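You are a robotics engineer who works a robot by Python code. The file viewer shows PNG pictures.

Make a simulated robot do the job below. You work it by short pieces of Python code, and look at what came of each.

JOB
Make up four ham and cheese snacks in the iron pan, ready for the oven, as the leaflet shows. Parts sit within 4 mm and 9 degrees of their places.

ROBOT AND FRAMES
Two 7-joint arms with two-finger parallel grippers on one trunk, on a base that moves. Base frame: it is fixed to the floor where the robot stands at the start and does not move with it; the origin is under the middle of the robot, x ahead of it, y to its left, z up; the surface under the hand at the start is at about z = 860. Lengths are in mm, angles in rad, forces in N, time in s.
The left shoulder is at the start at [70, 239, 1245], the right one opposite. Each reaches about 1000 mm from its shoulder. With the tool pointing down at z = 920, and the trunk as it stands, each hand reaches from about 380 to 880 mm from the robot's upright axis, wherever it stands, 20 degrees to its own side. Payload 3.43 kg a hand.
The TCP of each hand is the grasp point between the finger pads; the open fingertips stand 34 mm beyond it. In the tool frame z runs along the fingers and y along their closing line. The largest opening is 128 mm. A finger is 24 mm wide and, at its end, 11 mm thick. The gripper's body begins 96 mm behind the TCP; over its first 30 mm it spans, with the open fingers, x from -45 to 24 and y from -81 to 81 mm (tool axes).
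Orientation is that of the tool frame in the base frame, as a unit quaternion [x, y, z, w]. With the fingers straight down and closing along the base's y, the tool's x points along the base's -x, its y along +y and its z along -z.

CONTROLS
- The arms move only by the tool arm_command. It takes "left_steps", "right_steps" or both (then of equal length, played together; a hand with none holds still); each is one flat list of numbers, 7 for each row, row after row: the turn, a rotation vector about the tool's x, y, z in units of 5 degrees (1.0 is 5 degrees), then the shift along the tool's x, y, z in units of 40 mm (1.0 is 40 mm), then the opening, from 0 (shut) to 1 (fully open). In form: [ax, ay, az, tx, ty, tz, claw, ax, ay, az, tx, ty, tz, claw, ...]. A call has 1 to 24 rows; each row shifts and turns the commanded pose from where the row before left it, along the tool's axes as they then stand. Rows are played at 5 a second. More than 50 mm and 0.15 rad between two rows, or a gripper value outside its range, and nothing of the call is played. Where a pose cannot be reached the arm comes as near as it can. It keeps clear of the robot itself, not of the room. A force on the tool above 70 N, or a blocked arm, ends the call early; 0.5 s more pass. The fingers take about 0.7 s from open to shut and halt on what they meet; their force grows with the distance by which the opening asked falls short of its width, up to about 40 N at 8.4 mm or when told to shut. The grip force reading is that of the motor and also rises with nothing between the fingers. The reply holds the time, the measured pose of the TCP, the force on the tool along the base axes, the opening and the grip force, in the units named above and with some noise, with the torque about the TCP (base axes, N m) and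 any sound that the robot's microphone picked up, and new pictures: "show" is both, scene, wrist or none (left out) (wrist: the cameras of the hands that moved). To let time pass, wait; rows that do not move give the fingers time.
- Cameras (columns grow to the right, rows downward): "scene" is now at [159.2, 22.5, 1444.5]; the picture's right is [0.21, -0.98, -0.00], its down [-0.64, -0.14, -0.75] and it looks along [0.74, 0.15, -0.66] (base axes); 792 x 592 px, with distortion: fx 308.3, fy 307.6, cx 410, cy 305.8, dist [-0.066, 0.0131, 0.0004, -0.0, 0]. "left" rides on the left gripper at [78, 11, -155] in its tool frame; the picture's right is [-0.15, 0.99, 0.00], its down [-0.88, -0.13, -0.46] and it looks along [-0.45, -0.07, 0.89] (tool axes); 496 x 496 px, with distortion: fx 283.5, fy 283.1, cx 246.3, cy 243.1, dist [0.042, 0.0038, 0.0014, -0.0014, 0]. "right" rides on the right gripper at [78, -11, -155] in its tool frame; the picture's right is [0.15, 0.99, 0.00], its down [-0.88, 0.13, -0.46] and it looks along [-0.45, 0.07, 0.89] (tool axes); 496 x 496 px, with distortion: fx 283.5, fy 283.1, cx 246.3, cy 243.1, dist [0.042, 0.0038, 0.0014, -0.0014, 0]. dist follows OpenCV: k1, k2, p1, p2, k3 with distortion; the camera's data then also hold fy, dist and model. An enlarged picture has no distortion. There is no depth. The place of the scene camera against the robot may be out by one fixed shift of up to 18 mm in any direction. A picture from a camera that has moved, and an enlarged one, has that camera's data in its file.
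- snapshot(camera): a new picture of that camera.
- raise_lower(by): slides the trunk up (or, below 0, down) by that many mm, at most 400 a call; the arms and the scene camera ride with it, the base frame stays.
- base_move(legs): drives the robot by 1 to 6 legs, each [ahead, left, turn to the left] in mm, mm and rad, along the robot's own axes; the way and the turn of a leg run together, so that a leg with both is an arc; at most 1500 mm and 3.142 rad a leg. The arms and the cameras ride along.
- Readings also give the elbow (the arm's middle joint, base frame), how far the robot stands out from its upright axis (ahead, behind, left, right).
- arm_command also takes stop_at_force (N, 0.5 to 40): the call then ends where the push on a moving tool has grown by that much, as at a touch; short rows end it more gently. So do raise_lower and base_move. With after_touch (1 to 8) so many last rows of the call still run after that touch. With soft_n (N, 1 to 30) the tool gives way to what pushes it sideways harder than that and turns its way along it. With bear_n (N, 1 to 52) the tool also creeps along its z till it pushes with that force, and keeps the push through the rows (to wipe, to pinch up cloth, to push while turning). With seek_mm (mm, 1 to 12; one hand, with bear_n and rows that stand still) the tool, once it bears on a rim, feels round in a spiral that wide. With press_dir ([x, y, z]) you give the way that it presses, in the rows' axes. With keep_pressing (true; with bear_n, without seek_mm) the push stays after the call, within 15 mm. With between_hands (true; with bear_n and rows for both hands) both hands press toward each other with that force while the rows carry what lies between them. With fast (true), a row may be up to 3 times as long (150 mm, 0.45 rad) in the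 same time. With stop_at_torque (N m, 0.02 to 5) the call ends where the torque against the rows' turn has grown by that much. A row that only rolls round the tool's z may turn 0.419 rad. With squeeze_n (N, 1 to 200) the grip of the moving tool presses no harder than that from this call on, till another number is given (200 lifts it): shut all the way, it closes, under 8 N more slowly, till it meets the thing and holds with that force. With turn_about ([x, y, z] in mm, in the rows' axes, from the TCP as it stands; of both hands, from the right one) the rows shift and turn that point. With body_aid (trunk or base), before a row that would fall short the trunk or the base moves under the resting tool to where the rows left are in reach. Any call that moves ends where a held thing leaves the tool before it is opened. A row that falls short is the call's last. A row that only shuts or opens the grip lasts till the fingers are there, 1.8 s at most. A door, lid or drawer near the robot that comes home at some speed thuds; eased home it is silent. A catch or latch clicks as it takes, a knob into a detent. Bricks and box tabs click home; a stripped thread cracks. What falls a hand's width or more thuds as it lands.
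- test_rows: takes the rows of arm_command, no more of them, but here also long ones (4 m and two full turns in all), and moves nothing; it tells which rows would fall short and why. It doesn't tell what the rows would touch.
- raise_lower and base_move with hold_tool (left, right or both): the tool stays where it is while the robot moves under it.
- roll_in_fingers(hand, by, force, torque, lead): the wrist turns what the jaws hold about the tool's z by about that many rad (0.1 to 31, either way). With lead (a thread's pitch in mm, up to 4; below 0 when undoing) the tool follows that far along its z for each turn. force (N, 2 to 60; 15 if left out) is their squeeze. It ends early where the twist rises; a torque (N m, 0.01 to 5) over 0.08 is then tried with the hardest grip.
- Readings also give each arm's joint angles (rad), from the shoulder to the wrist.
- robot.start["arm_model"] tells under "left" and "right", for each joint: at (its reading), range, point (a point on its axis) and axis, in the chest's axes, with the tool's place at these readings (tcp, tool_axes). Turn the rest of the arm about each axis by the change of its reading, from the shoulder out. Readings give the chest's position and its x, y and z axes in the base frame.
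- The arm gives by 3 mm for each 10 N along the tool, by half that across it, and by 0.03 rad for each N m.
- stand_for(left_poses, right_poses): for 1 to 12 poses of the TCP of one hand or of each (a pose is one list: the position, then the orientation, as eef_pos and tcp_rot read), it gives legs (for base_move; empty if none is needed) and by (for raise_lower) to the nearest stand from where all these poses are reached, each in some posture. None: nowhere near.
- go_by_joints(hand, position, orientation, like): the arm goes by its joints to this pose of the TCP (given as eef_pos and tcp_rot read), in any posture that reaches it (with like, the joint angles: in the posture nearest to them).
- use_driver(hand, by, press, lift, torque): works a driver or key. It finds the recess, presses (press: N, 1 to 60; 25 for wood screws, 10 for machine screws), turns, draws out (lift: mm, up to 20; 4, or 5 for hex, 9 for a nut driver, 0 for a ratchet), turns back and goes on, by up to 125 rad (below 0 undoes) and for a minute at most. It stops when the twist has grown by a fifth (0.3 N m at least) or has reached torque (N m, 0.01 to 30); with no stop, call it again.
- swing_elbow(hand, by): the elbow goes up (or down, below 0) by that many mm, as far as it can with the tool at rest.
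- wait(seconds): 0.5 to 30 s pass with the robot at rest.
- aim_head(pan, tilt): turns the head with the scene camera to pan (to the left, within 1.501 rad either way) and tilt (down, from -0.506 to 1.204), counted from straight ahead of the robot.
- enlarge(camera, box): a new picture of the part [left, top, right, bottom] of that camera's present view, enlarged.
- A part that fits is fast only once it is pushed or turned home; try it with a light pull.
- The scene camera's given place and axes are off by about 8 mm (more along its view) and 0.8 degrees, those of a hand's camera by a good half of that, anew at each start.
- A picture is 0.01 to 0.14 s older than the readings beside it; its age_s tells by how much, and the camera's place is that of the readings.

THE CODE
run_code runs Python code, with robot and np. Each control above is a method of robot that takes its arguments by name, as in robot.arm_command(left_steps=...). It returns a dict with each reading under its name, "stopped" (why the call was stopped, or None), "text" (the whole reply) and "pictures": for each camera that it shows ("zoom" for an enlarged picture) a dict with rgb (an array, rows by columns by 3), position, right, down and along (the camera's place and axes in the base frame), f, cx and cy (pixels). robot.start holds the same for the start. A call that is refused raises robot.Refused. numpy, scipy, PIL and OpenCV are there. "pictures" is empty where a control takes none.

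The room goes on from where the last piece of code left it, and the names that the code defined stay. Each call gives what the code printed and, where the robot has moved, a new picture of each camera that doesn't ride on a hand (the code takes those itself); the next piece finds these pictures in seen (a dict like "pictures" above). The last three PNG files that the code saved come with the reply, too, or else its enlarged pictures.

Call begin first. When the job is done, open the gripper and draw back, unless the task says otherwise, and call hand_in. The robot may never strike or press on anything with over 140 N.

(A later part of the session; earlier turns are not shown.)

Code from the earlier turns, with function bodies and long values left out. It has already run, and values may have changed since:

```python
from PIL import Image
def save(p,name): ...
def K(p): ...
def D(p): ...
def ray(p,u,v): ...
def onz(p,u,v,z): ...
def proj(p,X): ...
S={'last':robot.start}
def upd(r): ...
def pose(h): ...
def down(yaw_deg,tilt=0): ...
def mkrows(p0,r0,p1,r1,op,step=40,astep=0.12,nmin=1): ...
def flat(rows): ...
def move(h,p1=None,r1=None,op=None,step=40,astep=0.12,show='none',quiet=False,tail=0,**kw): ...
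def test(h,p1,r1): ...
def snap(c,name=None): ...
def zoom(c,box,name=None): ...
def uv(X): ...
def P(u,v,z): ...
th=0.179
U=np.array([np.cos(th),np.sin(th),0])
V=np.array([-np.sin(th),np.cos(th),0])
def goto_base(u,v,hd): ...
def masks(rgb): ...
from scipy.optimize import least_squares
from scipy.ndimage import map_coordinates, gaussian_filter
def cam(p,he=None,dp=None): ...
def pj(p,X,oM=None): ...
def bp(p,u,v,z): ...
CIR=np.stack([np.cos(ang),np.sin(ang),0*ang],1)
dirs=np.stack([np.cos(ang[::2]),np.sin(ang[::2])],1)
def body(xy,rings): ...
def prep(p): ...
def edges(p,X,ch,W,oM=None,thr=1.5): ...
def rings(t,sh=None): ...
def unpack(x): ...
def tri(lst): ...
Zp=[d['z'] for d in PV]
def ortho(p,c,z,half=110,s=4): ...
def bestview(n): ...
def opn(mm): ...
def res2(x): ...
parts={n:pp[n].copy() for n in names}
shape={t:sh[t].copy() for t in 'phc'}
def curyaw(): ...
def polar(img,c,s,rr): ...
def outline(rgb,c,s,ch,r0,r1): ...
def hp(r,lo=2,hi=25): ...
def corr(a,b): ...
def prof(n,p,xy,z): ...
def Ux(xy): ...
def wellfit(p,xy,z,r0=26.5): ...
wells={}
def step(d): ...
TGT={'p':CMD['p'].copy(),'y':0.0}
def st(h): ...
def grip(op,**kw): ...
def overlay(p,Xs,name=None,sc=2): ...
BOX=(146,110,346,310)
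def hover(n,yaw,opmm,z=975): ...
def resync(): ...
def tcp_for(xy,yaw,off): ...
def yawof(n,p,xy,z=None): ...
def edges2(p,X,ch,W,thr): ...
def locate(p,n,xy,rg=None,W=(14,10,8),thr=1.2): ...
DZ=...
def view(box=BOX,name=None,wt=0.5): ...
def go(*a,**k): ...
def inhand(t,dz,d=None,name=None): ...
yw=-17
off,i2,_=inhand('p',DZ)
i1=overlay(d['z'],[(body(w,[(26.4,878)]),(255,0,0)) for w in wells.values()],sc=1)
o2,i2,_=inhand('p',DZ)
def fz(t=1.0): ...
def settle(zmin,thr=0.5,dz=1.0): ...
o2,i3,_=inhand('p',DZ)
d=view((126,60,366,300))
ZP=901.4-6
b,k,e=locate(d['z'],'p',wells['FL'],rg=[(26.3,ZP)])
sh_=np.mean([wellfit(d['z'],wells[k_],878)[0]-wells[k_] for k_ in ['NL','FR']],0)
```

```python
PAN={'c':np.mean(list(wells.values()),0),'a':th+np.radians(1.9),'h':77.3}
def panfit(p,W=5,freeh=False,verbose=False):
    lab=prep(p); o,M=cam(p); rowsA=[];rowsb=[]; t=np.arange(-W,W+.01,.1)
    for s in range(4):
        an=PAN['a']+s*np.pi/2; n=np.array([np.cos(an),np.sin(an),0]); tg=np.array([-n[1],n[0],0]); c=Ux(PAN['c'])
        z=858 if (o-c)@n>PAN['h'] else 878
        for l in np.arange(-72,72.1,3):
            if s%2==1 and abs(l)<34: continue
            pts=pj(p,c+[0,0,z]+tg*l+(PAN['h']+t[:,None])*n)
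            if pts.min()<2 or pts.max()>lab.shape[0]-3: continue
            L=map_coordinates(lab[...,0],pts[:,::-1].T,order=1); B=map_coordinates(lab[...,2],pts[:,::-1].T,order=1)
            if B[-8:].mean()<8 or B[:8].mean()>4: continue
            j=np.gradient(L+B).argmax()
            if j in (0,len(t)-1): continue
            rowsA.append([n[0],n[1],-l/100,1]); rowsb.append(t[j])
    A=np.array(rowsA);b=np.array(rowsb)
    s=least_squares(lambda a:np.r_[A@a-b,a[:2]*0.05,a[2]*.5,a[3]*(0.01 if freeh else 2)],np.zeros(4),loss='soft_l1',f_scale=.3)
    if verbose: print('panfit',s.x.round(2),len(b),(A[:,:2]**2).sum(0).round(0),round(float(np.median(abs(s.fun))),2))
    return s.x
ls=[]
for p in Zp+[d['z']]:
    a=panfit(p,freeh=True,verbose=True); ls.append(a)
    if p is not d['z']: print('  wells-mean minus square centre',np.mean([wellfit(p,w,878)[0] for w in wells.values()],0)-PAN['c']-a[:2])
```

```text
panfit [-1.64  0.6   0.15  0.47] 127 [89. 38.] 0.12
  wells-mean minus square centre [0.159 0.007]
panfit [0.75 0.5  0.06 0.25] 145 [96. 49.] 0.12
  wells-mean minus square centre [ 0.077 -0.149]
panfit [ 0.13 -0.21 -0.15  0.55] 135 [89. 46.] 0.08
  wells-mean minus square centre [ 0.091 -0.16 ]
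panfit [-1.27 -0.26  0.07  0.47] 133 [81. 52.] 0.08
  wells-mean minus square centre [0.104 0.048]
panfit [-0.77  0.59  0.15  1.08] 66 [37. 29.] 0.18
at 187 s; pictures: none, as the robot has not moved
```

```python
PAN['h']=77.75; PAN['c']=PAN['c']+[-0.4,0.2]; PAN['a']+=0.0005
def mkwells():
    an=PAN['a']; n=np.array([np.cos(an),np.sin(an)]); t=np.array([-n[1],n[0]])
    return {'FL':PAN['c']+39.9*(n+t),'FR':PAN['c']+39.9*(n-t),'NL':PAN['c']+39.9*(t-n),'NR':PAN['c']-39.9*(n+t)}
print({k_:(mkwells()[k_]-wells[k_]).round(1) for k_ in wells}); wells=mkwells()
HOLD={}
def pick(n,yaw,zg,opw,opg,sq=1.2,via=None):
    t=n[0]; top=shape[t][1]; ztip=top+(8 if t=='c' else 0)+2+34
    go(z=max(1000,TGT['p'][2]))
    if via is not None: go(via,1000,yaw,op=opn(opw))
    go(parts[n],1000,yaw,op=opn(opw),step=30); go(z=ztip+30,step=12)
    d=view(); b,k,e=locate(d['z'],n,parts[n]); print(n,'shift',(b-parts[n]).round(1),k,e); ims=[overlay(d['z'],[(body(b,rings(t)),(0,0,255))],sc=1)]
    def fin(msg=None):
        Image.fromarray(np.hstack(ims)).save('a.png')
        if msg: raise RuntimeError(msg)
    if np.linalg.norm(b-parts[n])>3.5 or k<24 or e>2.5: fin('moved?')
    go(b,ztip+7,step=6)
    d=view(); b2,k,e=locate(d['z'],n,b); o=(b2-d['pose'][0][:2]); print('  low',(b2-parts[n]).round(1),k,e,'to tcp',o.round(1))
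    if np.linalg.norm(b2-b)>3 or k<24 or e>2.5: ims.append(d['z']['rgb']); fin('moved?')
    go((b+2*b2+parts[n])/4,ztip+4,step=5)
    r=go(z=zg,step=4,stop_at_force=2.5)
    if r['stopped']: ims.append(view()['z']['rgb']); fin('touched')
    d=view(); dz=d['pose'][0][2]-top; o,im,_=inhand(t,dz,d); ims[0]=im
    if abs(o[0])>3 or abs(o[1])>3: fin('off centre')
    grip(opn(opg),squeeze_n=sq)
    d=view(); o1,im,_=inhand(t,dz,d); ims.append(im)
    go(z=zg+10,step=3); d=view(); o2,im,_=inhand(t,dz,d); ims.append(im); st('right')
    HOLD.update(n=n,dz=dz,off=o2,yaw=yaw,zg=zg)
    if np.linalg.norm(o2-o1)>1.5: fin('slipped?')
    go(z=1000,step=12); fin()
pick('p3',-162,928,63,51.0,via=P(760,-150,0))
```

```text
{'FL': array([-0.3,  0.2]), 'FR': array([-0.4,  0.2]), 'NL': array([-0.4,  0.2]), 'NR': array([-0.5,  0.2])}
p3 shift [ 0.2 -0.3] 36 0.96
  low [0.2 0.3] 36 0.95 to tcp [0.3 0.4]
in hand [-0.83 -0.04  1.01  1.  ] 36 0.76
t 202.1 pos [ 642.  -128.2  928.4] uv [ 608.9 -240.5] ypr [-162.4   -0.1   -0.1] F [-0.3, -0.2, 0.1] open 50.8 gF 3.0 []
in hand [-0.37  0.24  1.01  0.94] 36 0.6
in hand [-0.36  0.14  1.01  0.94] 36 0.64
t 204.4 pos [ 641.6 -127.8  938. ] uv [ 608.6 -240. ] ypr [-162.4   -0.3   -0.1] F [-0.7, 0.3, 0.6] open 51.5 gF 0.5 []
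at 206 s; pictures: scene, a.png
```

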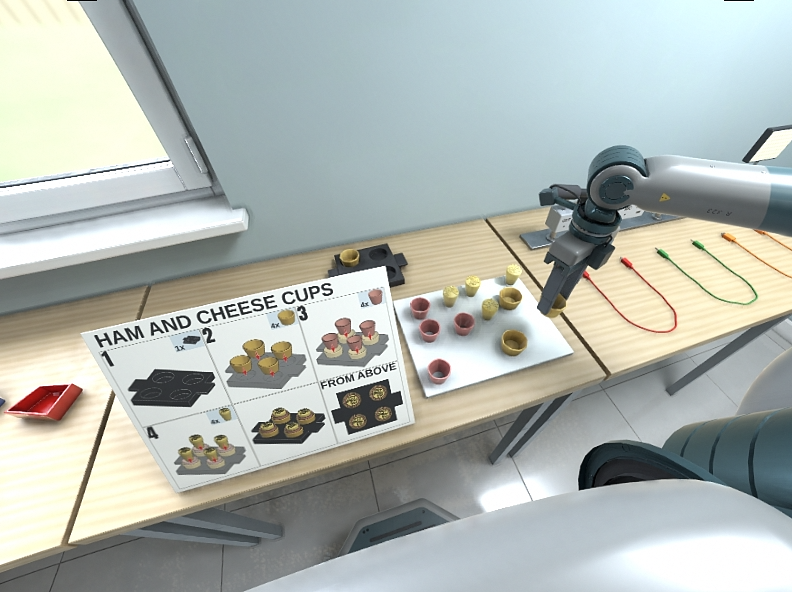

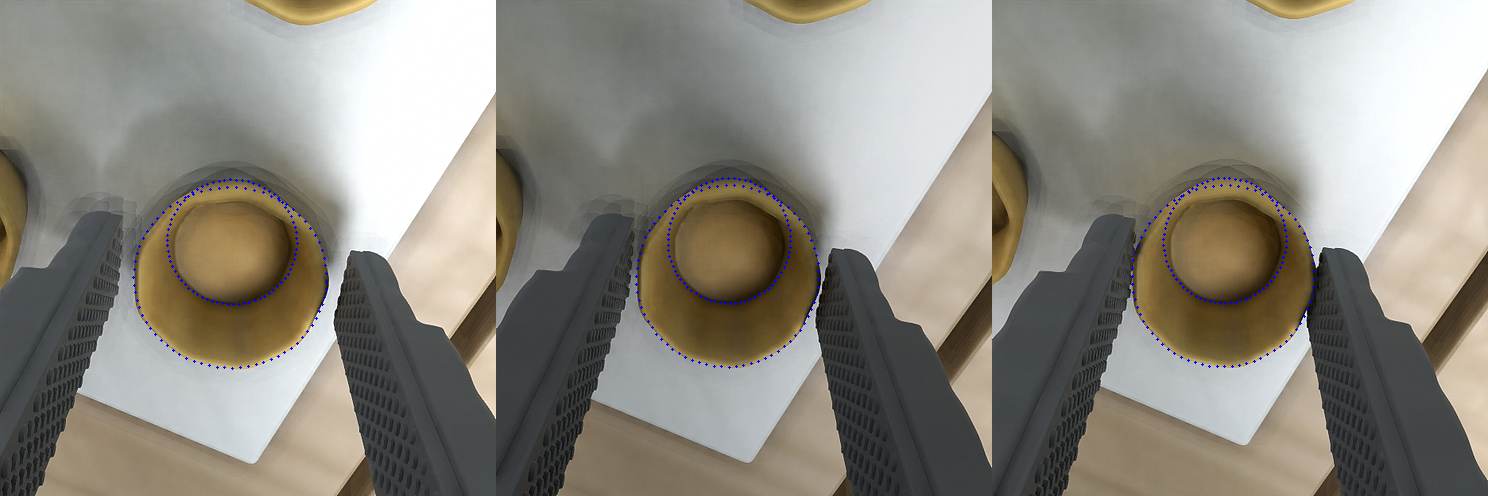

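```python
WB=(66,20,426,380)
def carry(w,yaw,zh,via=P(790,-100,0)):
    go(via,1000,yaw,step=20,astep=6); go(tcp_for(wells[w],yaw,HOLD['off']),1000,step=20); go(z=zh+20,step=10); go(z=zh,step=6)
def align(w,yaw,tries=2,tgt=None):
    t=HOLD['n'][0]; tgt=wells[w] if tgt is None else tgt
    for i in range(tries+1):
        d=view(WB); a=panfit(d['z'],verbose=True); d2=view(); off,im,_=inhand(t,HOLD['dz'],d2)
        p0,q0=d['pose']; held=(p0+q0.apply([off[0],off[1],HOLD['dz']+15]))[:2]; err=tgt+a[:2]-held; print('  to go',err.round(1))
        i1=overlay(d['z'],[(body(w_+a[:2],[(26.4,878)]),(255,0,0)) for w_ in wells.values()],sc=1)
        if np.linalg.norm(err)>4 or np.linalg.norm(off-HOLD['off'])>2:
            Image.fromarray(np.hstack([i1,im])).save('a.png'); raise RuntimeError('check')
        if np.linalg.norm(err)<0.7 or i==tries: break
        go(TGT['p'][:2]+err*0.8,g=0)
    return [i1,im]
def setdown(zc,opw,ims,below=2.5):
    r=go(z=zc+2.5,step=3,stop_at_force=2,g=0)
    if r['stopped']:
        ims.append(view()['z']['rgb']); Image.fromarray(np.hstack(ims)).save('a.png'); raise RuntimeError('early touch')
    ok=settle(zc-below)
    d=view(); _,im,_=inhand(HOLD['n'][0],HOLD['dz'],d); ims.append(im); Image.fromarray(np.hstack(ims)).save('a.png')
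    if not ok: raise RuntimeError('no floor')
    go(z=TGT['p'][2]+0.5,g=0); grip(opn(opw)); z=TGT['p'][2]; go(z=z+22,step=5); go(z=1000,step=15)
def inspect(name='b.png',z=1000):
    go(PAN['c']+45*U[:2],z,0,op=opn(110))
    d=view((106,20,386,300)); a=panfit(d['z'],verbose=True); return d,a
carry('FR',0,948); ims=align('FR',0); setdown(922,60,ims)
d,a=inspect(); ov=[]
for w in ['FL','FR']:
    b,k,e=locate(d['z'],'p',wells[w]+a[:2],rg=[(26.6,ZP)],W=(8,6,5)); print(w,(b-wells[w]-a[:2]).round(1),k,e,yawof('p',d['z'],b,ZP)[0]); ov.append((body(b,[(26.6,ZP)]),(0,0,255)))
overlay(d['z'],ov,'b.png')
```

```text
panfit [ 0.33 -0.53  0.01 -0.19] 60 [35. 25.] 0.1
in hand [-0.26  0.36  1.02  0.94] 36 0.75
  to go [ 0.4 -0.2]
f0 [ 0.16 -0.04 -0.31]
923.5 922.7 [-0.05  0.27 -0.04]
922.5 922.1 [ 0.    0.09 -0.29]
921.5 922.4 [-0.04 -0.37  0.4 ]
in hand [-0.4   0.31  1.01  0.95] 33 0.85
t 229.4 pos [945.9 216.7 922.3] uv [969.4  44.8] ypr [-0.  -0.   0.1] F [0.3, -0.3, 0.9] open 60.7 gF 0.0 []
panfit [0.51 0.03 0.03 0.27] 113 [66. 47.] 0.08
FL [ 0.2 -0.8] 36 1.01 (0, np.float64(0.9))
FR [-0.9 -0.4] 36 0.53 (3, np.float64(0.93))
at 234 s; pictures: scene, a.png, b.png
```

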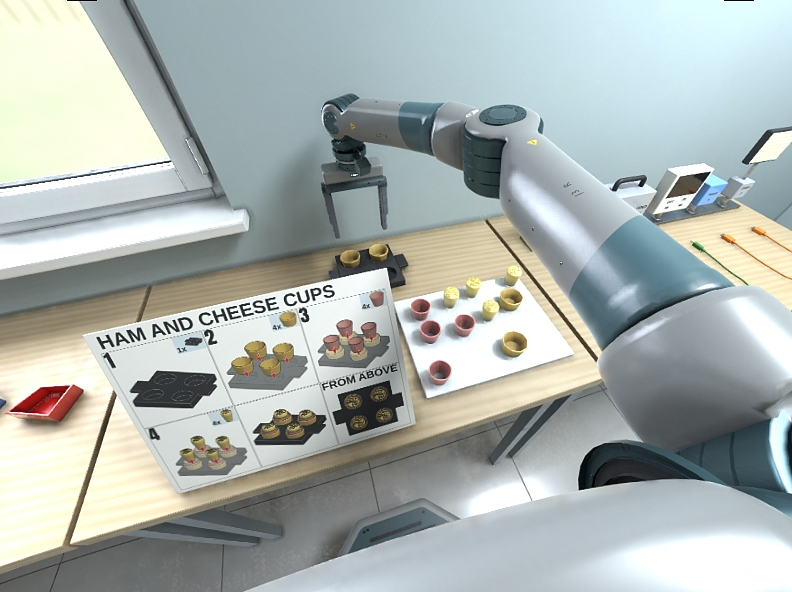

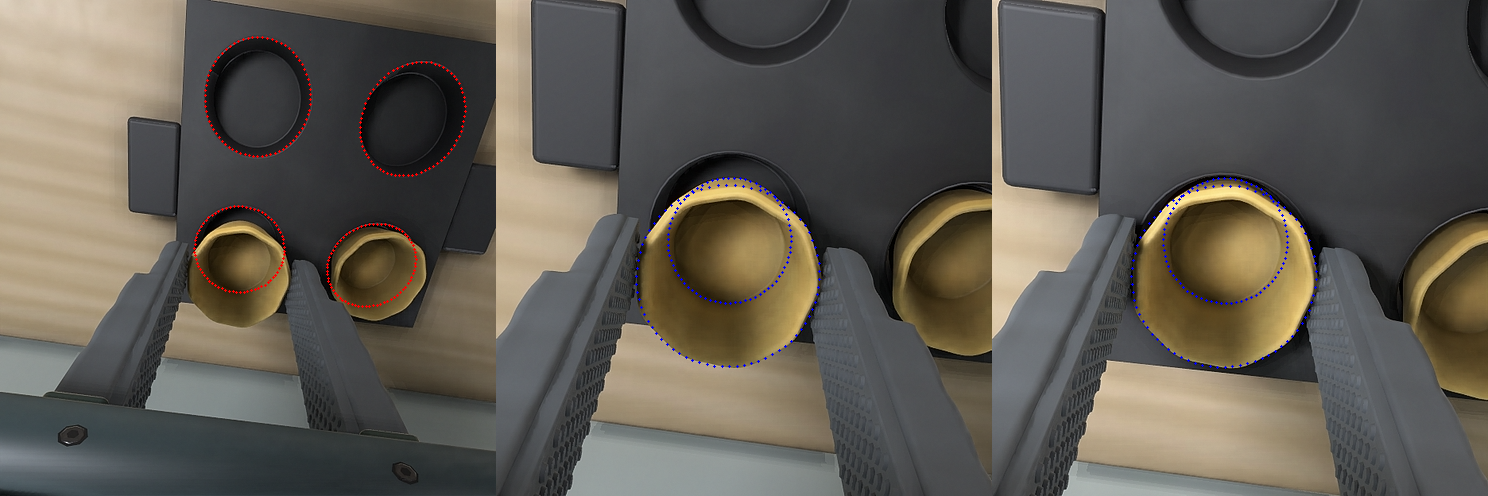

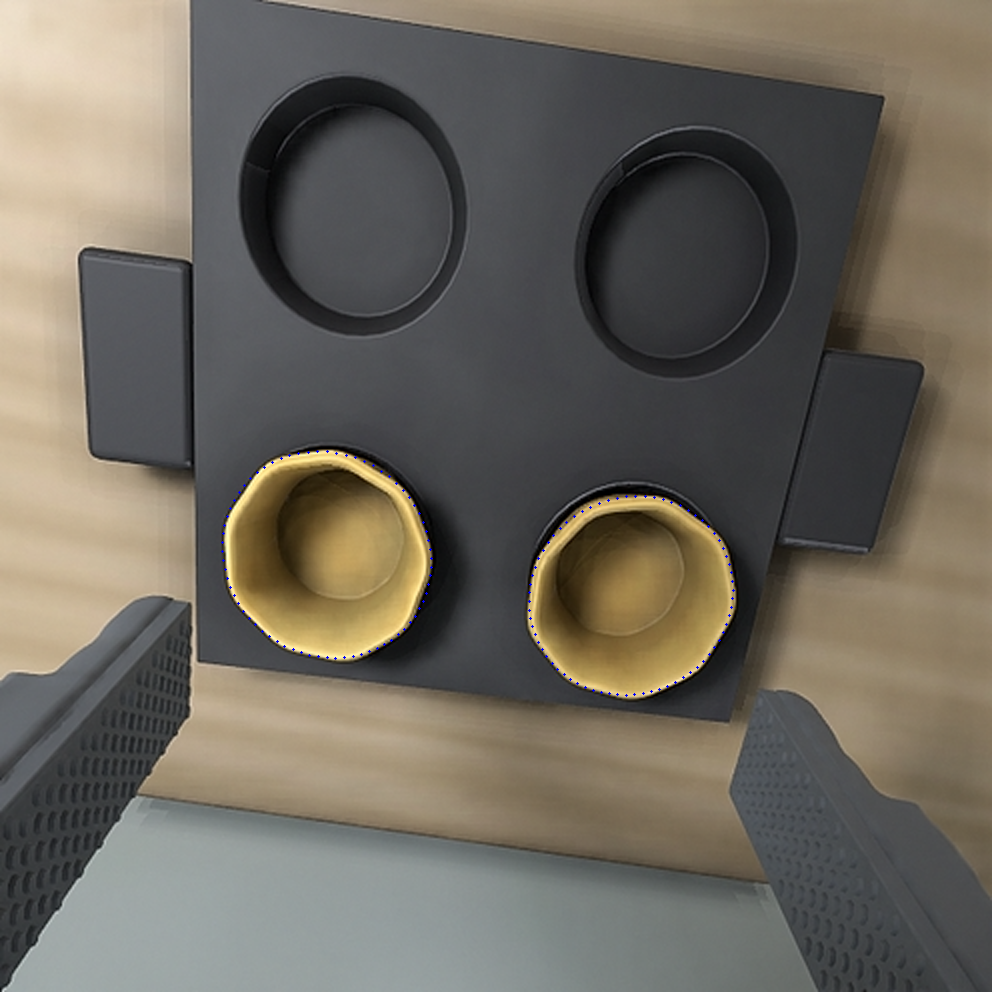

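```python
go(P(790,-100,0),1000,0)
pick('p2',32,928,63,51.0)
import shutil; shutil.copy('a.png','c.png')
carry('NL',-45,948); ims=align('NL',-45); setdown(922,60,ims)
```

```text
p2 shift [-0.   0.2] 36 0.52
  low [0.2 0.9] 36 0.92 to tcp [0.4 0.8]
in hand [-0.39  0.17  1.01  1.  ] 36 0.57
t 247.8 pos [603.2 -51.4 927.1] uv [ 584.4 -158. ] ypr [32.  -0.  -0.3] F [-0.6, 0.4, 0.7] open 50.9 gF 0.8 []
in hand [-0.96  0.23  1.01  0.96] 36 0.58
in hand [-0.95  0.44  1.01  0.95] 36 0.84
t 249.9 pos [603.5 -50.8 938.1] uv [ 584.8 -157.4] ypr [32.  -0.  -0.3] F [-0.1, 0.4, -0.2] open 50.9 gF 0.9 []
panfit [ 0.73 -1.67  0.04 -0.28] 81 [59. 22.] 0.13
in hand [-0.88  0.25  1.02  0.96] 36 0.51
  to go [ 1.6 -0.8]
panfit [ 0.71 -0.7  -0.01 -0.3 ] 82 [60. 22.] 0.06
in hand [-0.9   0.26  1.02  0.96] 36 0.49
  to go [-0.1  0. ]
f0 [ 0.19  0.13 -0.29]
923.5 924.1 [-0.21 -0.07 -0.28]
922.5 923.5 [-0.03 -0.13 -0.16]
921.5 921.7 [-0.3  -0.17 -0.14]
920.5 921.6 [0.38 0.74 1.25]
in hand [-1.09  0.2   1.02  0.96] 33 0.74
t 275.2 pos [849.5 277.1 921.5] uv [885.3 121.4] ypr [-45.1  -0.2   0.2] F [0.1, -0.1, -0.1] open 59.9 gF 0.1 []
at 278 s; pictures: scene, c.png, a.png
```

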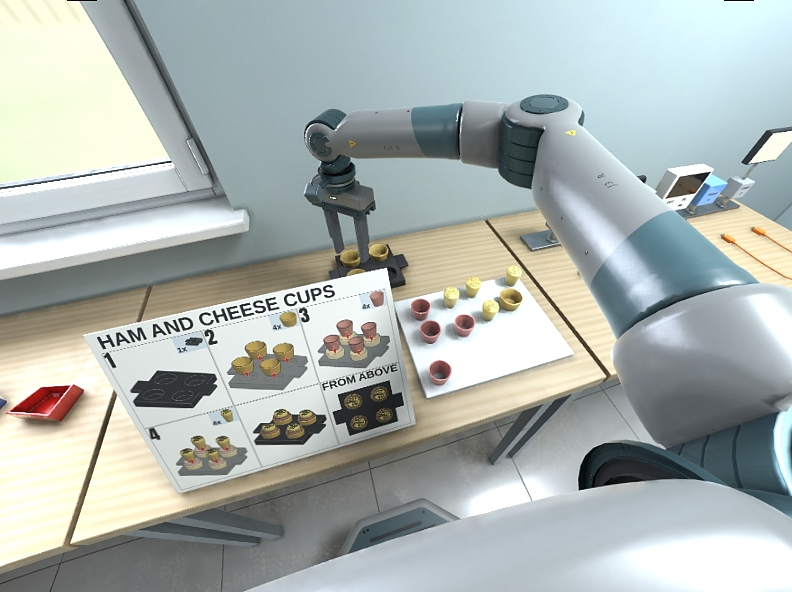

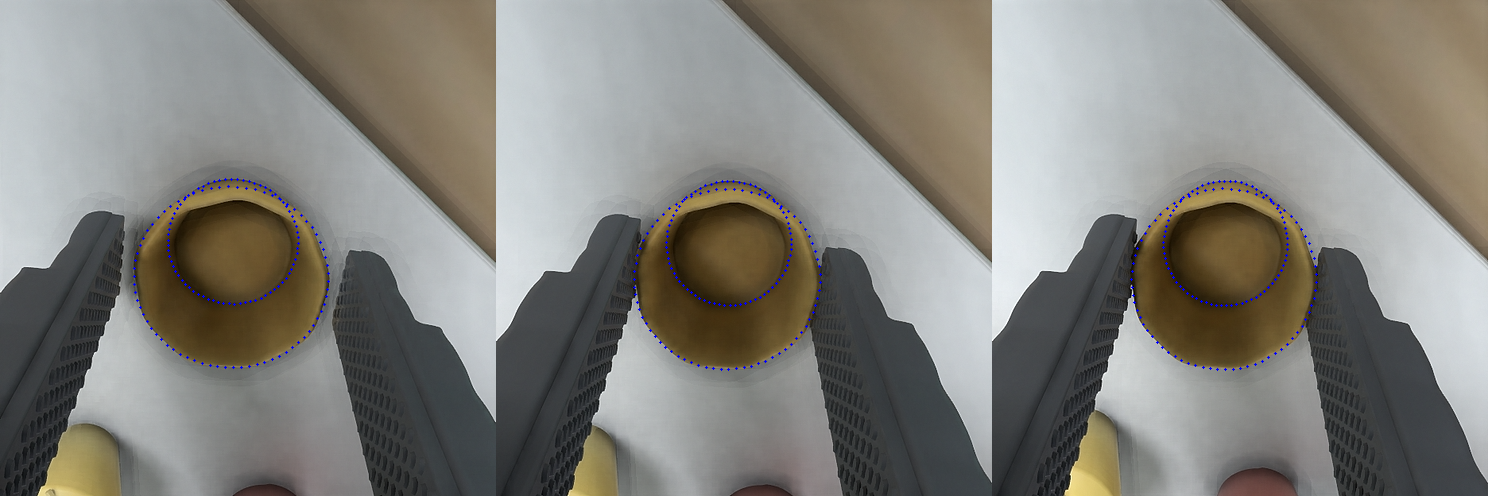

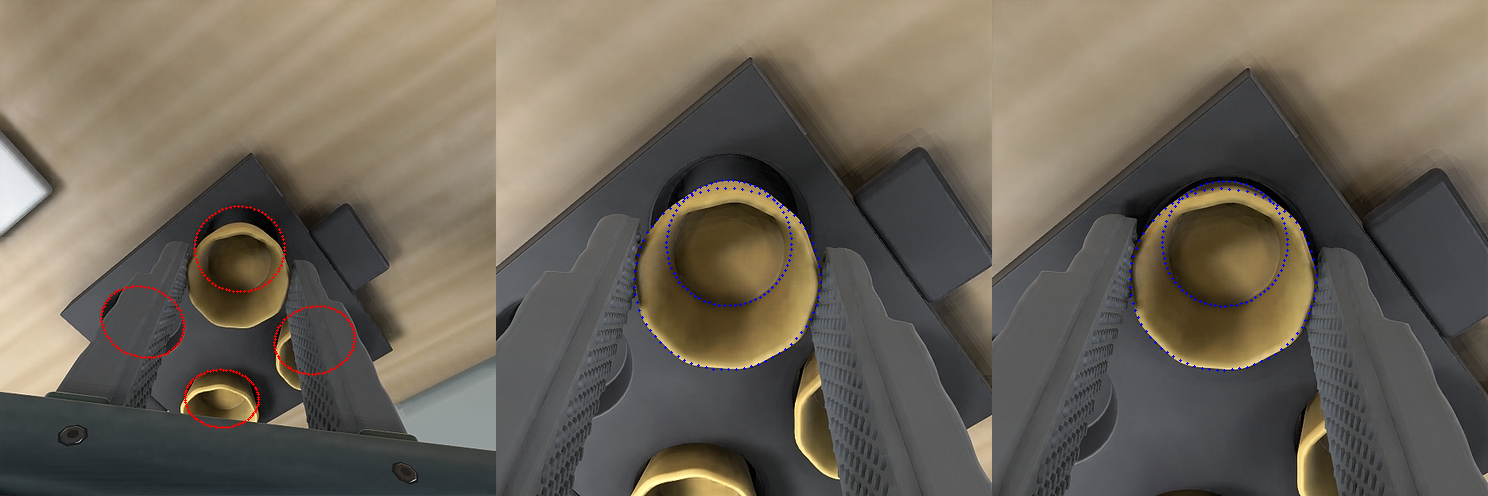

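```python
go(P(790,-130,0),1000,-60)
pick('p4',-245,928,63,50.8,via=P(760,-190,0))
shutil.copy('a.png','c.png')
carry('NR',9,948,via=P(790,-130,0)); ims=align('NR',9); setdown(922,60,ims)
def report(t,rg,W=(8,6,5),name='b.png',z=1000):
    d,a=inspect(z=z); ov=[]; out={}
    for w in wells:
        b,k,e=locate(d['z'],t,wells[w]+a[:2],rg=rg,W=W); out[w]=b-wells[w]-a[:2]
        print(w,out[w].round(1),k,e,yawof(t,d['z'],b,rg[0][1])[0] if t!='c' else ''); ov.append((body(b,rg),(0,0,255)))
    overlay(d['z'],ov,name); return out,d,a
POFF,d,a=report('p',[(26.6,ZP)])
```

```text
p4 shift [0.4 0.1] 36 0.97
  low [-0.5  1. ] 36 1.0 to tcp [0.1 0.9]
in hand [ 0.34 -0.55  1.01  1.  ] 35 0.82
t 295.0 pos [725.6 -85.9 928.9] uv [ 698.7 -213.7] ypr [115.2   0.2   0.2] F [-0.3, -0.2, -0.1] open 50.1 gF 3.9 []
in hand [0.56 0.2  1.   0.91] 36 0.76
STOP stopped in row 2 (right hand): the held thing left the tool; the commanded pose is now the
t 296.2 pos [725.7 -85.4 928.4] uv [ 698.9 -213.2] ypr [115.2   0.3   0.3] F [-0.4, -0.2, 0.6] open 50.9 gF 0.9 []
Traceback (most recent call last):
  File "code44", line 3, in <module>
    pick('p4',-245,928,63,50.8,via=P(760,-190,0))
    ~~~~^^^^^^^^^^^^^^^^^^^^^^^^^^^^^^^^^^^^^^^^^
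  File "code41", line 28, in pick
    go(z=zg+10,step=3); d=view(); o2,im,_=inhand(t,dz,d); ims.append(im); st('right')
    ~~^^^^^^^^^^^^^^^^
  File "code36", line 12, in go
    k.setdefault('g',0.15); return _go(*a,**k)
                                   ~~~^^^^^^^^
  File "code25", line 23, in go
    if 'stop_at_force' not in kw: raise RuntimeError('stopped')
                                  ^^^^^^^^^^^^^^^^^^^^^^^^^^^^^
RuntimeError: stopped
at 296 s; pictures: scene, 421_zoom.png, 425_zoom.png, 428_zoom.png
```

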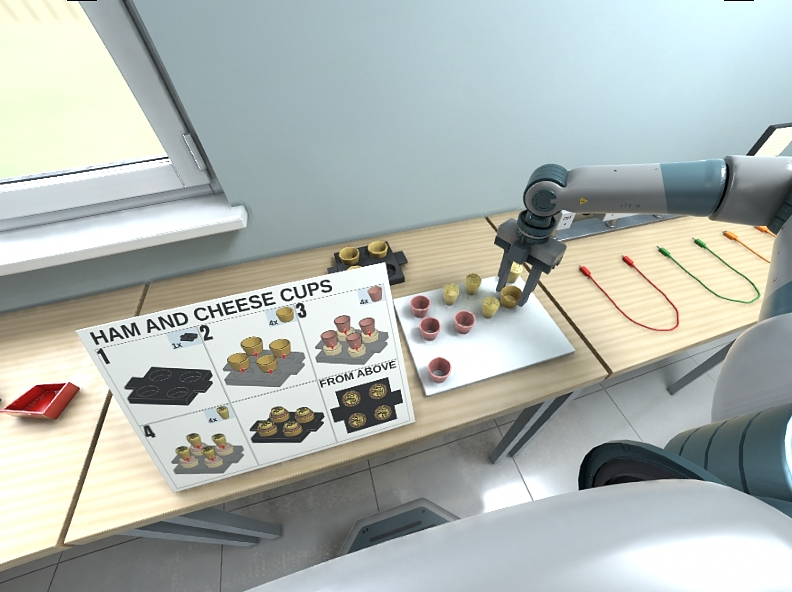

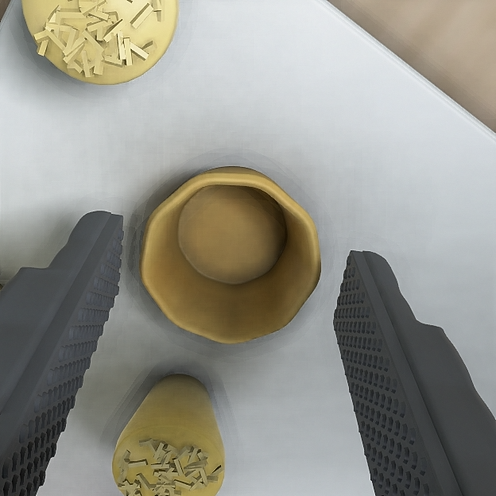

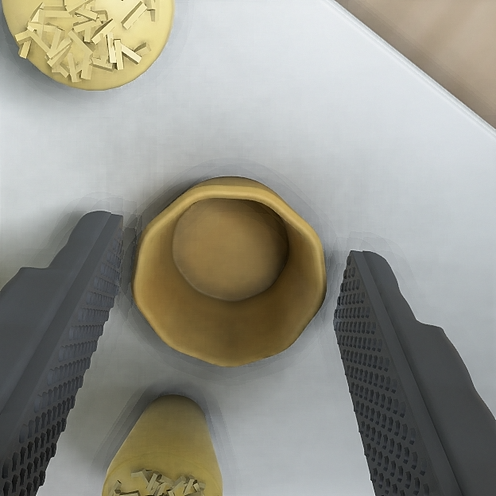

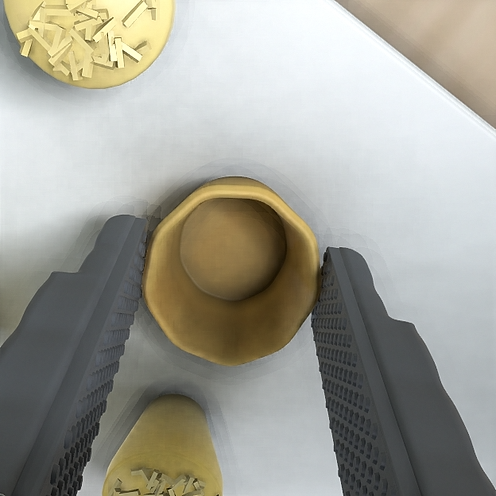

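```python
resync(); TGT['y']=-245.0; print(TGT)
d=view(); dz=d['pose'][0][2]-901.4; o,i1,_=inhand('p',dz,d); st('right')
grip(opn(58))
d=view(); o,i2,_=inhand('p',dz,d)
grip(0.0,squeeze_n=1.0)
for i in range(3): upd(robot.wait(seconds=0.5)); print(S['last']['right_opening'],S['last']['right_gripper_force'])
d=view(); o,i3,_=inhand('p',dz,d)
Image.fromarray(np.hstack([i1,i2,i3])).save('a.png')
```

```text
{'p': array([725.7, -85.4, 928.4]), 'y': -245.0}
in hand [0.39 0.24 1.01 0.94] 35 0.91
t 296.7 pos [725.6 -85.4 928.4] uv [ 698.8 -213.2] ypr [115.2   0.3   0.3] F [0.0, 0.0, 1.1] open 50.7 gF 0.8 []
t 297.7 pos [725.4 -86.1 928.6] uv [ 698.5 -213.9] ypr [115.2   0.3   0.3] F [0.5, 0.1, 0.0] open 57.6 gF 0.0 []
in hand [ 0.03 -0.23  1.01  0.96] 36 0.98
t 299.6 pos [725.6 -85.5 928. ] uv [ 698.8 -213.3] ypr [115.2   0.2   0.3] F [0.1, -0.2, 1.0] open 50.1 gF 1.2 []
50.1 1.6
50.1 1.8
50.1 1.4
in hand [0.2  0.24 1.01 0.93] 36 0.92
at 302 s; pictures: scene, a.png
```

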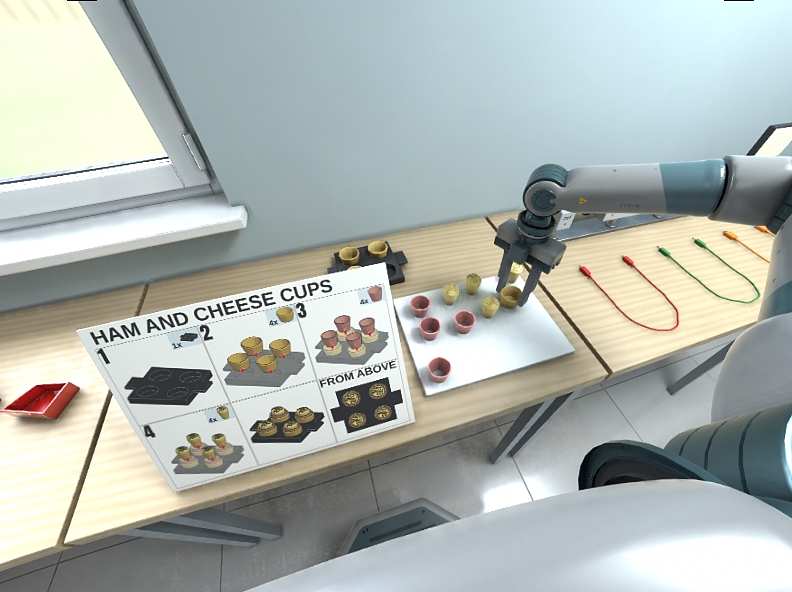

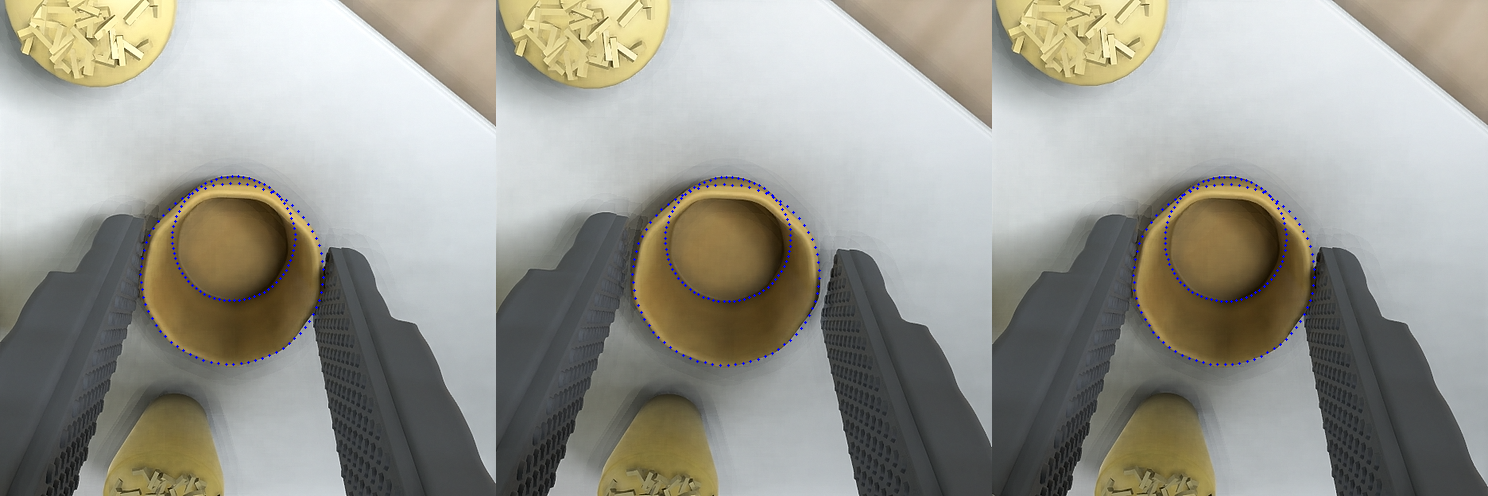

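```python
go(z=938,step=3); d=view(); o2,im,_=inhand('p',dz,d); st('right'); assert np.linalg.norm(o2-o)<1.5
HOLD.update(n='p4',dz=dz,off=o2,yaw=-245,zg=928)
go(z=1000,step=12)
carry('NR',9,948,via=P(790,-130,0)); ims=align('NR',9); setdown(921.5,60,ims)
def report(t,rg,W=(8,6,5),name='b.png',z=1000):
    d,a=inspect(z=z); ov=[]; out={}
    for w in wells:
        b,k,e=locate(d['z'],t,wells[w]+a[:2],rg=rg,W=W); out[w]=b-wells[w]-a[:2]
        print(w,out[w].round(1),k,e,yawof(t,d['z'],b,rg[0][1])[0] if t!='c' else ''); ov.append((body(b,rg),(0,0,255)))
    overlay(d['z'],ov,name); return out,d,a
POFF,d,a=report('p',[(26.3,ZP)])
```

```text
in hand [0.19 0.24 1.01 0.93] 34 0.85
t 303.3 pos [726.3 -84.2 937.3] uv [ 699.7 -212.2] ypr [115.1   0.1  -0.3] F [0.5, 0.4, -1.3] open 50.1 gF 1.2 []
panfit [ 0.12 -0.41 -0.04 -0.21] 87 [64. 23.] 0.11
in hand [0.23 0.34 1.01 0.92] 36 0.96
  to go [ 0.3 -0.4]
f0 [ 0.02  0.09 -0.24]
923.0 923.1 [-0.11  0.31 -0.44]
922.0 921.5 [-0.12  0.06 -0.03]
921.0 922.3 [ 0.51 -0.7   2.11]
in hand [0.1  0.21 1.01 0.93] 36 0.93
t 332.5 pos [867.8 199.6 920.1] uv [889.5  41.9] ypr [9.  0.1 0.2] F [0.1, -0.4, 0.3] open 60.0 gF 0.1 []
panfit [ 0.34 -0.8   0.02  0.07] 113 [70. 43.] 0.12
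FL [ 0.  -0.9] 36 1.46 (0, np.float64(0.93))
FR [-1.1 -0.3] 36 1.49 (3, np.float64(0.95))
NL [-0.7 -0.5] 36 1.5 (1, np.float64(0.98))
NR [-0.9 -0.1] 36 0.96 (1, np.float64(0.98))
at 337 s; pictures: scene, a.png, b.png
```

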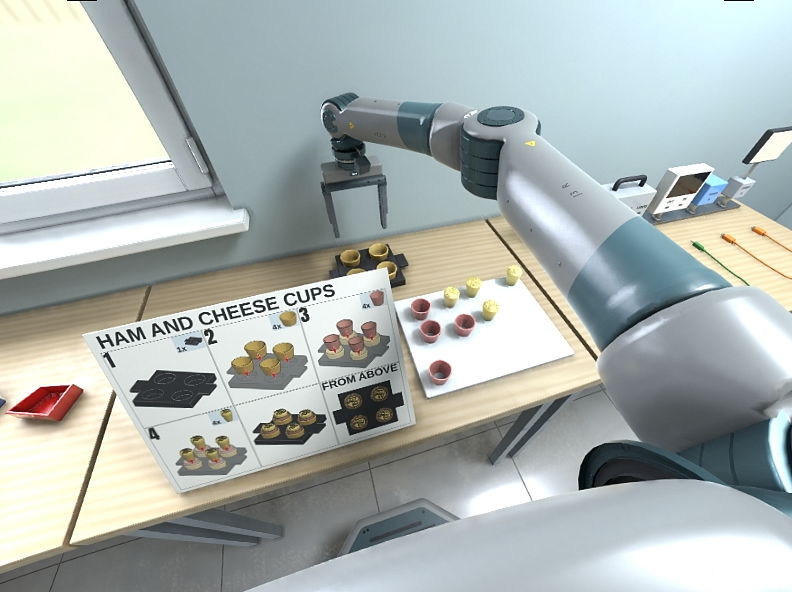

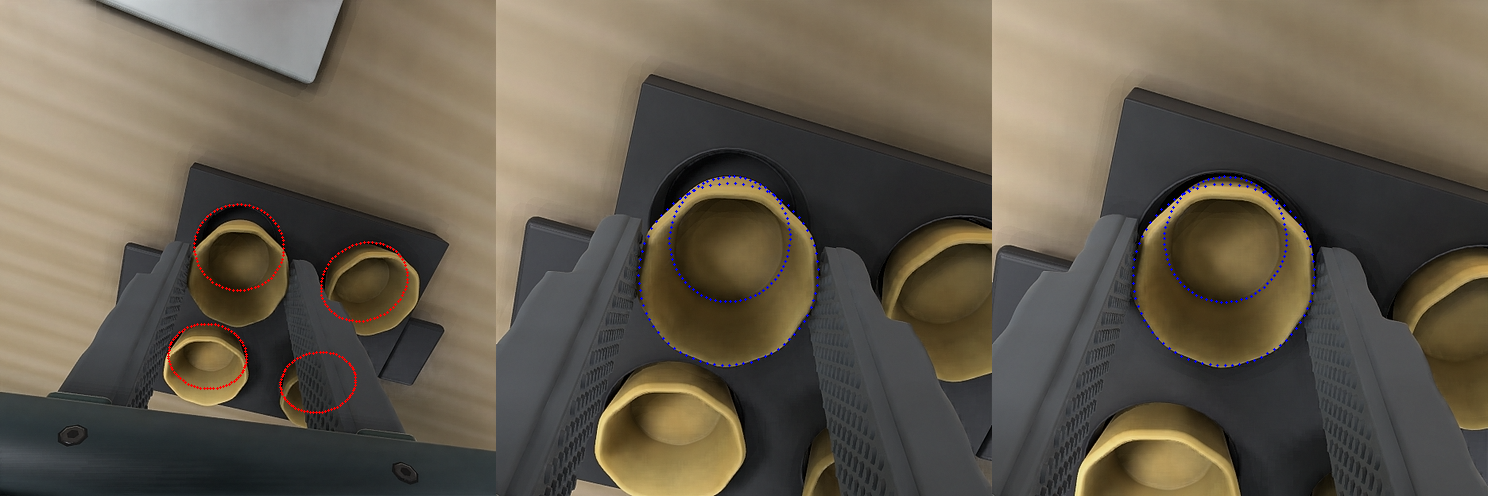

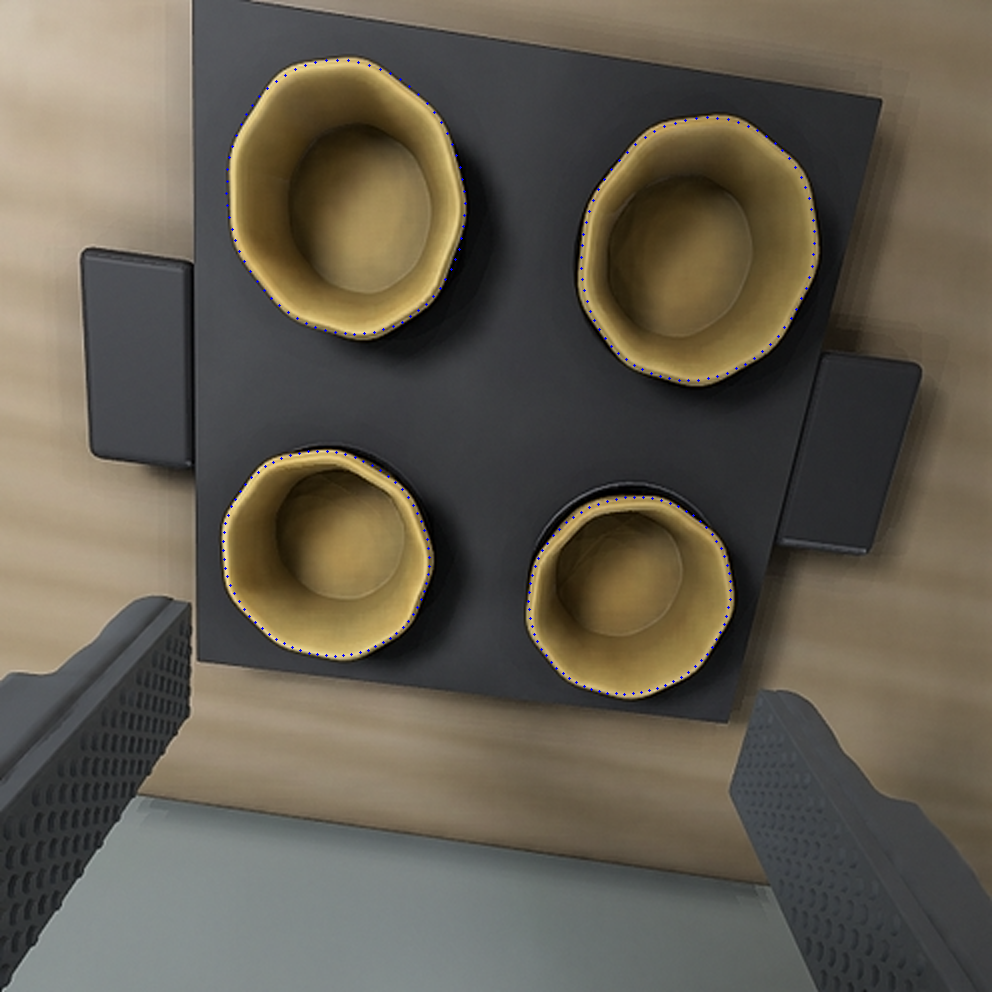

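```python
go(P(790,-100,0),1000,0)
pick('h4',20,936,54,0.0,sq=1.0)
```

```text
h4 shift [-0.1  0.8] 36 0.52
  low [0.3 0.5] 36 1.04 to tcp [0.7 0.6]
in hand [-1.36  0.53  0.96  1.  ] 36 1.23
t 348.9 pos [664.7  43.1 936.3] uv [661.8 -75.9] ypr [20.  -0.1  0.1] F [-0.7, 0.2, 2.9] open 45.0 gF 3.0 []
in hand [-1.74  0.39  0.95  0.98] 35 1.1
in hand [-0.55  0.41  1.01  0.97] 36 0.81
t 351.1 pos [664.8  42.3 946.1] uv [661.7 -76.7] ypr [20.  -0.1  0.1] F [0.4, -0.2, -0.8] open 45.0 gF 2.9 []
at 353 s; pictures: scene, a.png
```

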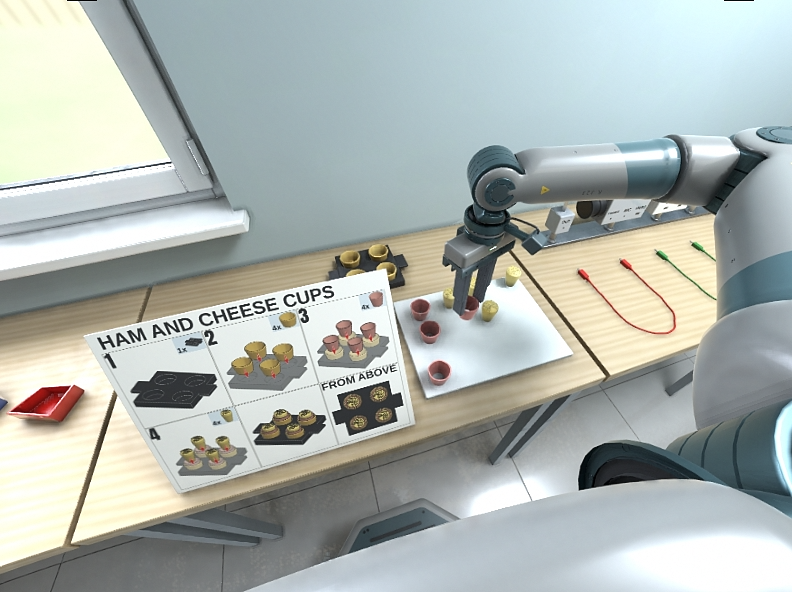

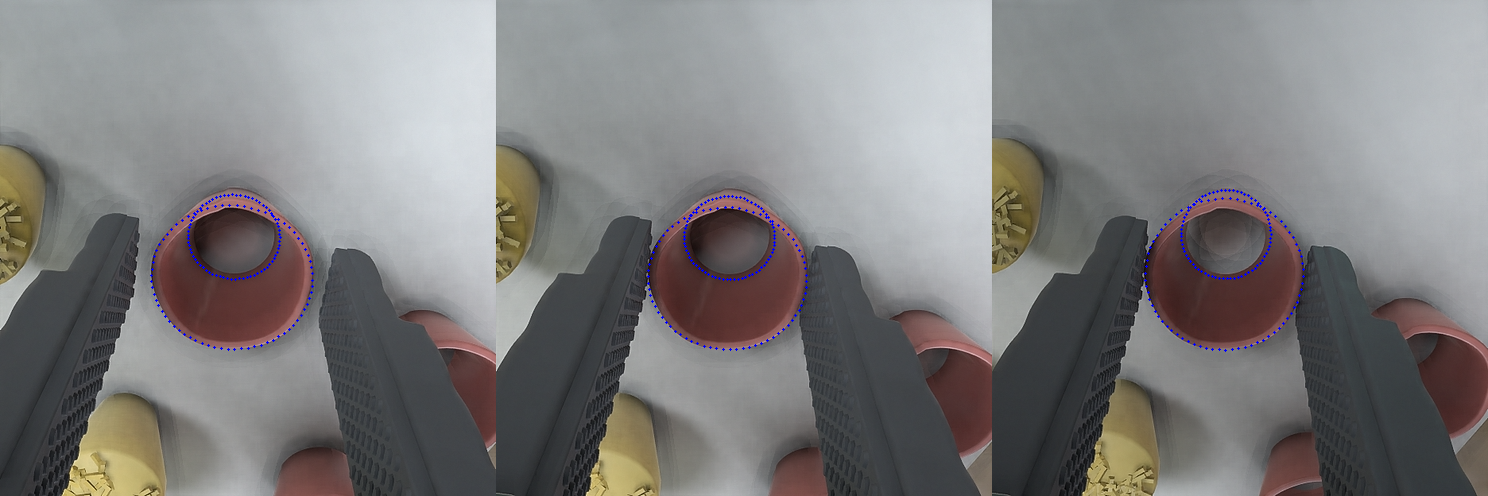

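```python
def inhand(t,dz,d=None,name=None):
    d=view(BOX) if d is None else d; p0,q0=d['pose']; rg=rings(t); p=d['z']
    def B(a): return p0+q0.apply(np.vstack([CIR*[r_*a[2],r_*a[3],1]+[a[0],a[1],dz+rg[0][1]-z_] for r_,z_ in rg]))
    a=np.array([0,0.2,1.005,min(1,(S['last']['right_opening'])/2/rg[0][0])]); a0=a.copy()
    for w in (12,7,5):
        e=edges2(p,B(a),1 if t=='h' else 2,w,1.5); k=e[:,0].astype(int)
        s=least_squares(lambda a:np.r_[(pj(p,B(a))@dirs[k].T).max(0)-e[:,1],np.repeat((a[2:]-a0[2:])*100,8)],a,loss='soft_l1',f_scale=2); a=s.x
    print('in hand',a.round(2),len(k),round(float(np.median(abs(s.fun[:len(k)]))),2))
    return a[:2],overlay(p,[(B(a),(0,0,255))],name,sc=1),d
HOLD['off']=inhand('h',HOLD['dz'])[0]
def tg(w): return wells[w]+POFF[w]*0.5
carry('FL',-18,974); ims=align('FL',-18,tries=1,tgt=tg('FL'))
r=go(z=950,step=4,stop_at_force=2,g=0); assert not r['stopped']
ims=align('FL',-18,tgt=tg('FL'))
Image.fromarray(np.hstack(ims)).save('a.png'); zoom('scene',[315,215,415,290],'b.png')
```

```text
in hand [-0.56  0.42  1.01  0.98] 36 0.94
panfit [ 0.83 -0.43 -0.05  0.06] 67 [45. 22.] 0.09
in hand [-0.46  0.37  1.01  0.98] 36 0.97
  to go [ 1.5 -1.3]
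panfit [ 0.36 -0.14  0.15  0.01] 70 [44. 26.] 0.08
in hand [-0.43  0.35  1.01  0.98] 36 0.95
  to go [0.4 0.4]
panfit [ 0.87 -0.41  0.09 -0.01] 64 [37. 27.] 0.11
in hand [-0.85  0.38  1.    0.98] 36 0.97
  to go [-0.1  0.2]
at 367 s; pictures: scene, a.png, b.png
```

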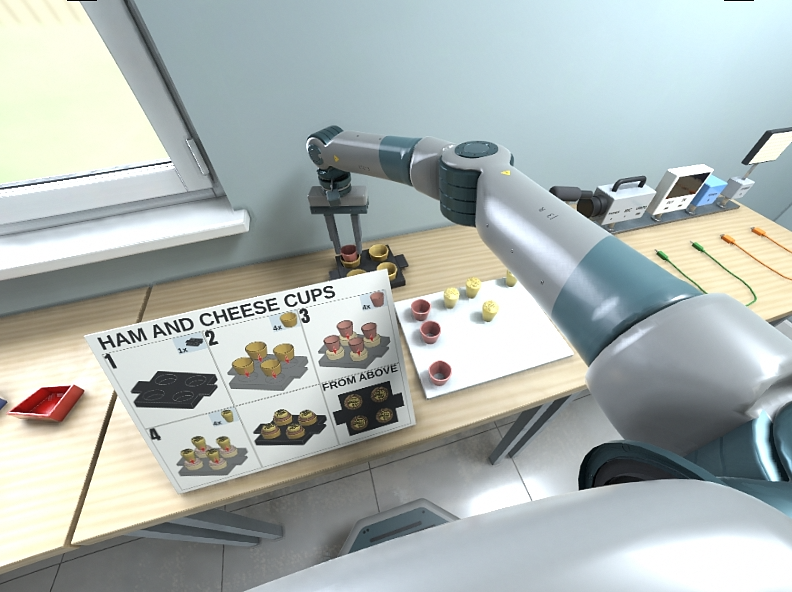

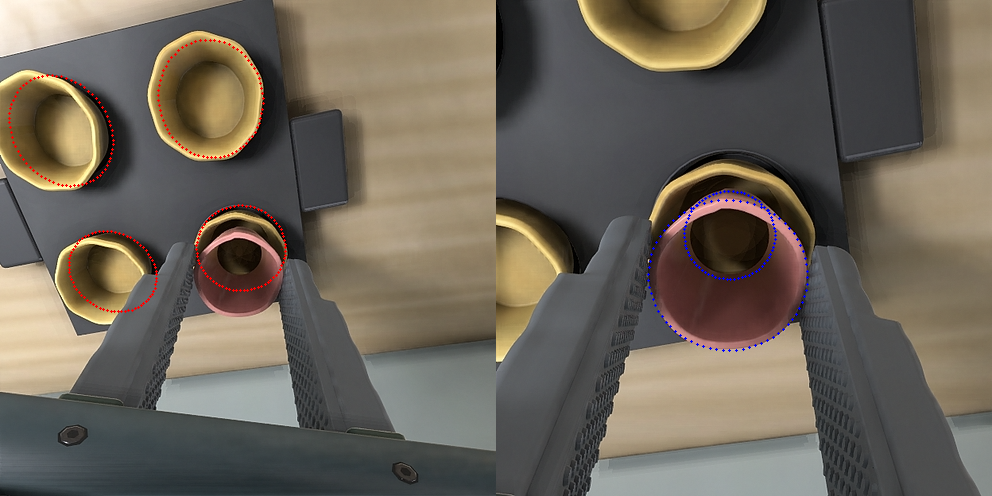

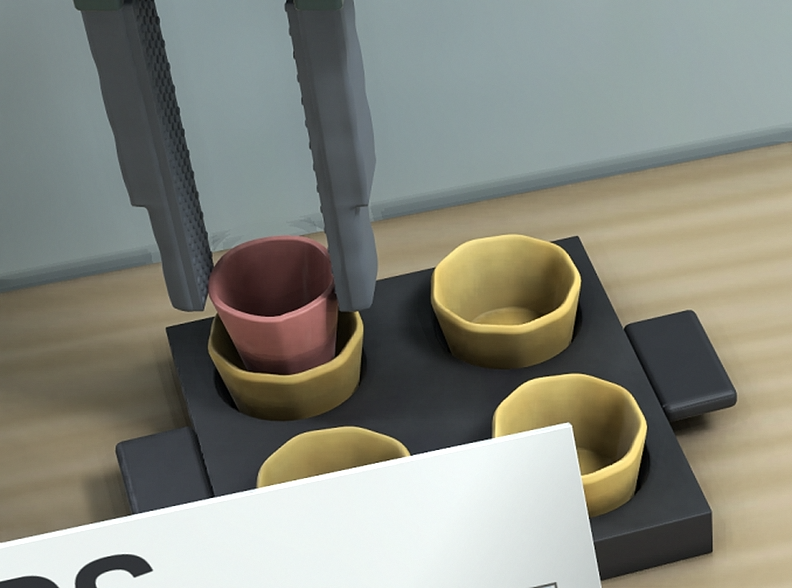

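```python
r=go(z=939,step=3,stop_at_force=2,g=0); assert not r['stopped']
print(settle(931.5)); o,im,_=inhand('h',HOLD['dz']); Image.fromarray(im).save('a.png'); zoom('scene',[315,215,415,290],'b.png')
```

```text
f0 [ 0.18 -0.06 -0.12]
938.0 937.4 [ 0.15 -0.1  -0.22]
937.0 936.4 [-0.15 -0.3  -0.15]
936.0 936.4 [-0.13 -0.2  -0.3 ]
935.0 935.3 [-0.15  0.01  1.65]
True
in hand [-0.99  0.44  1.    0.98] 33 0.72
at 375 s; pictures: scene, a.png, b.png
```

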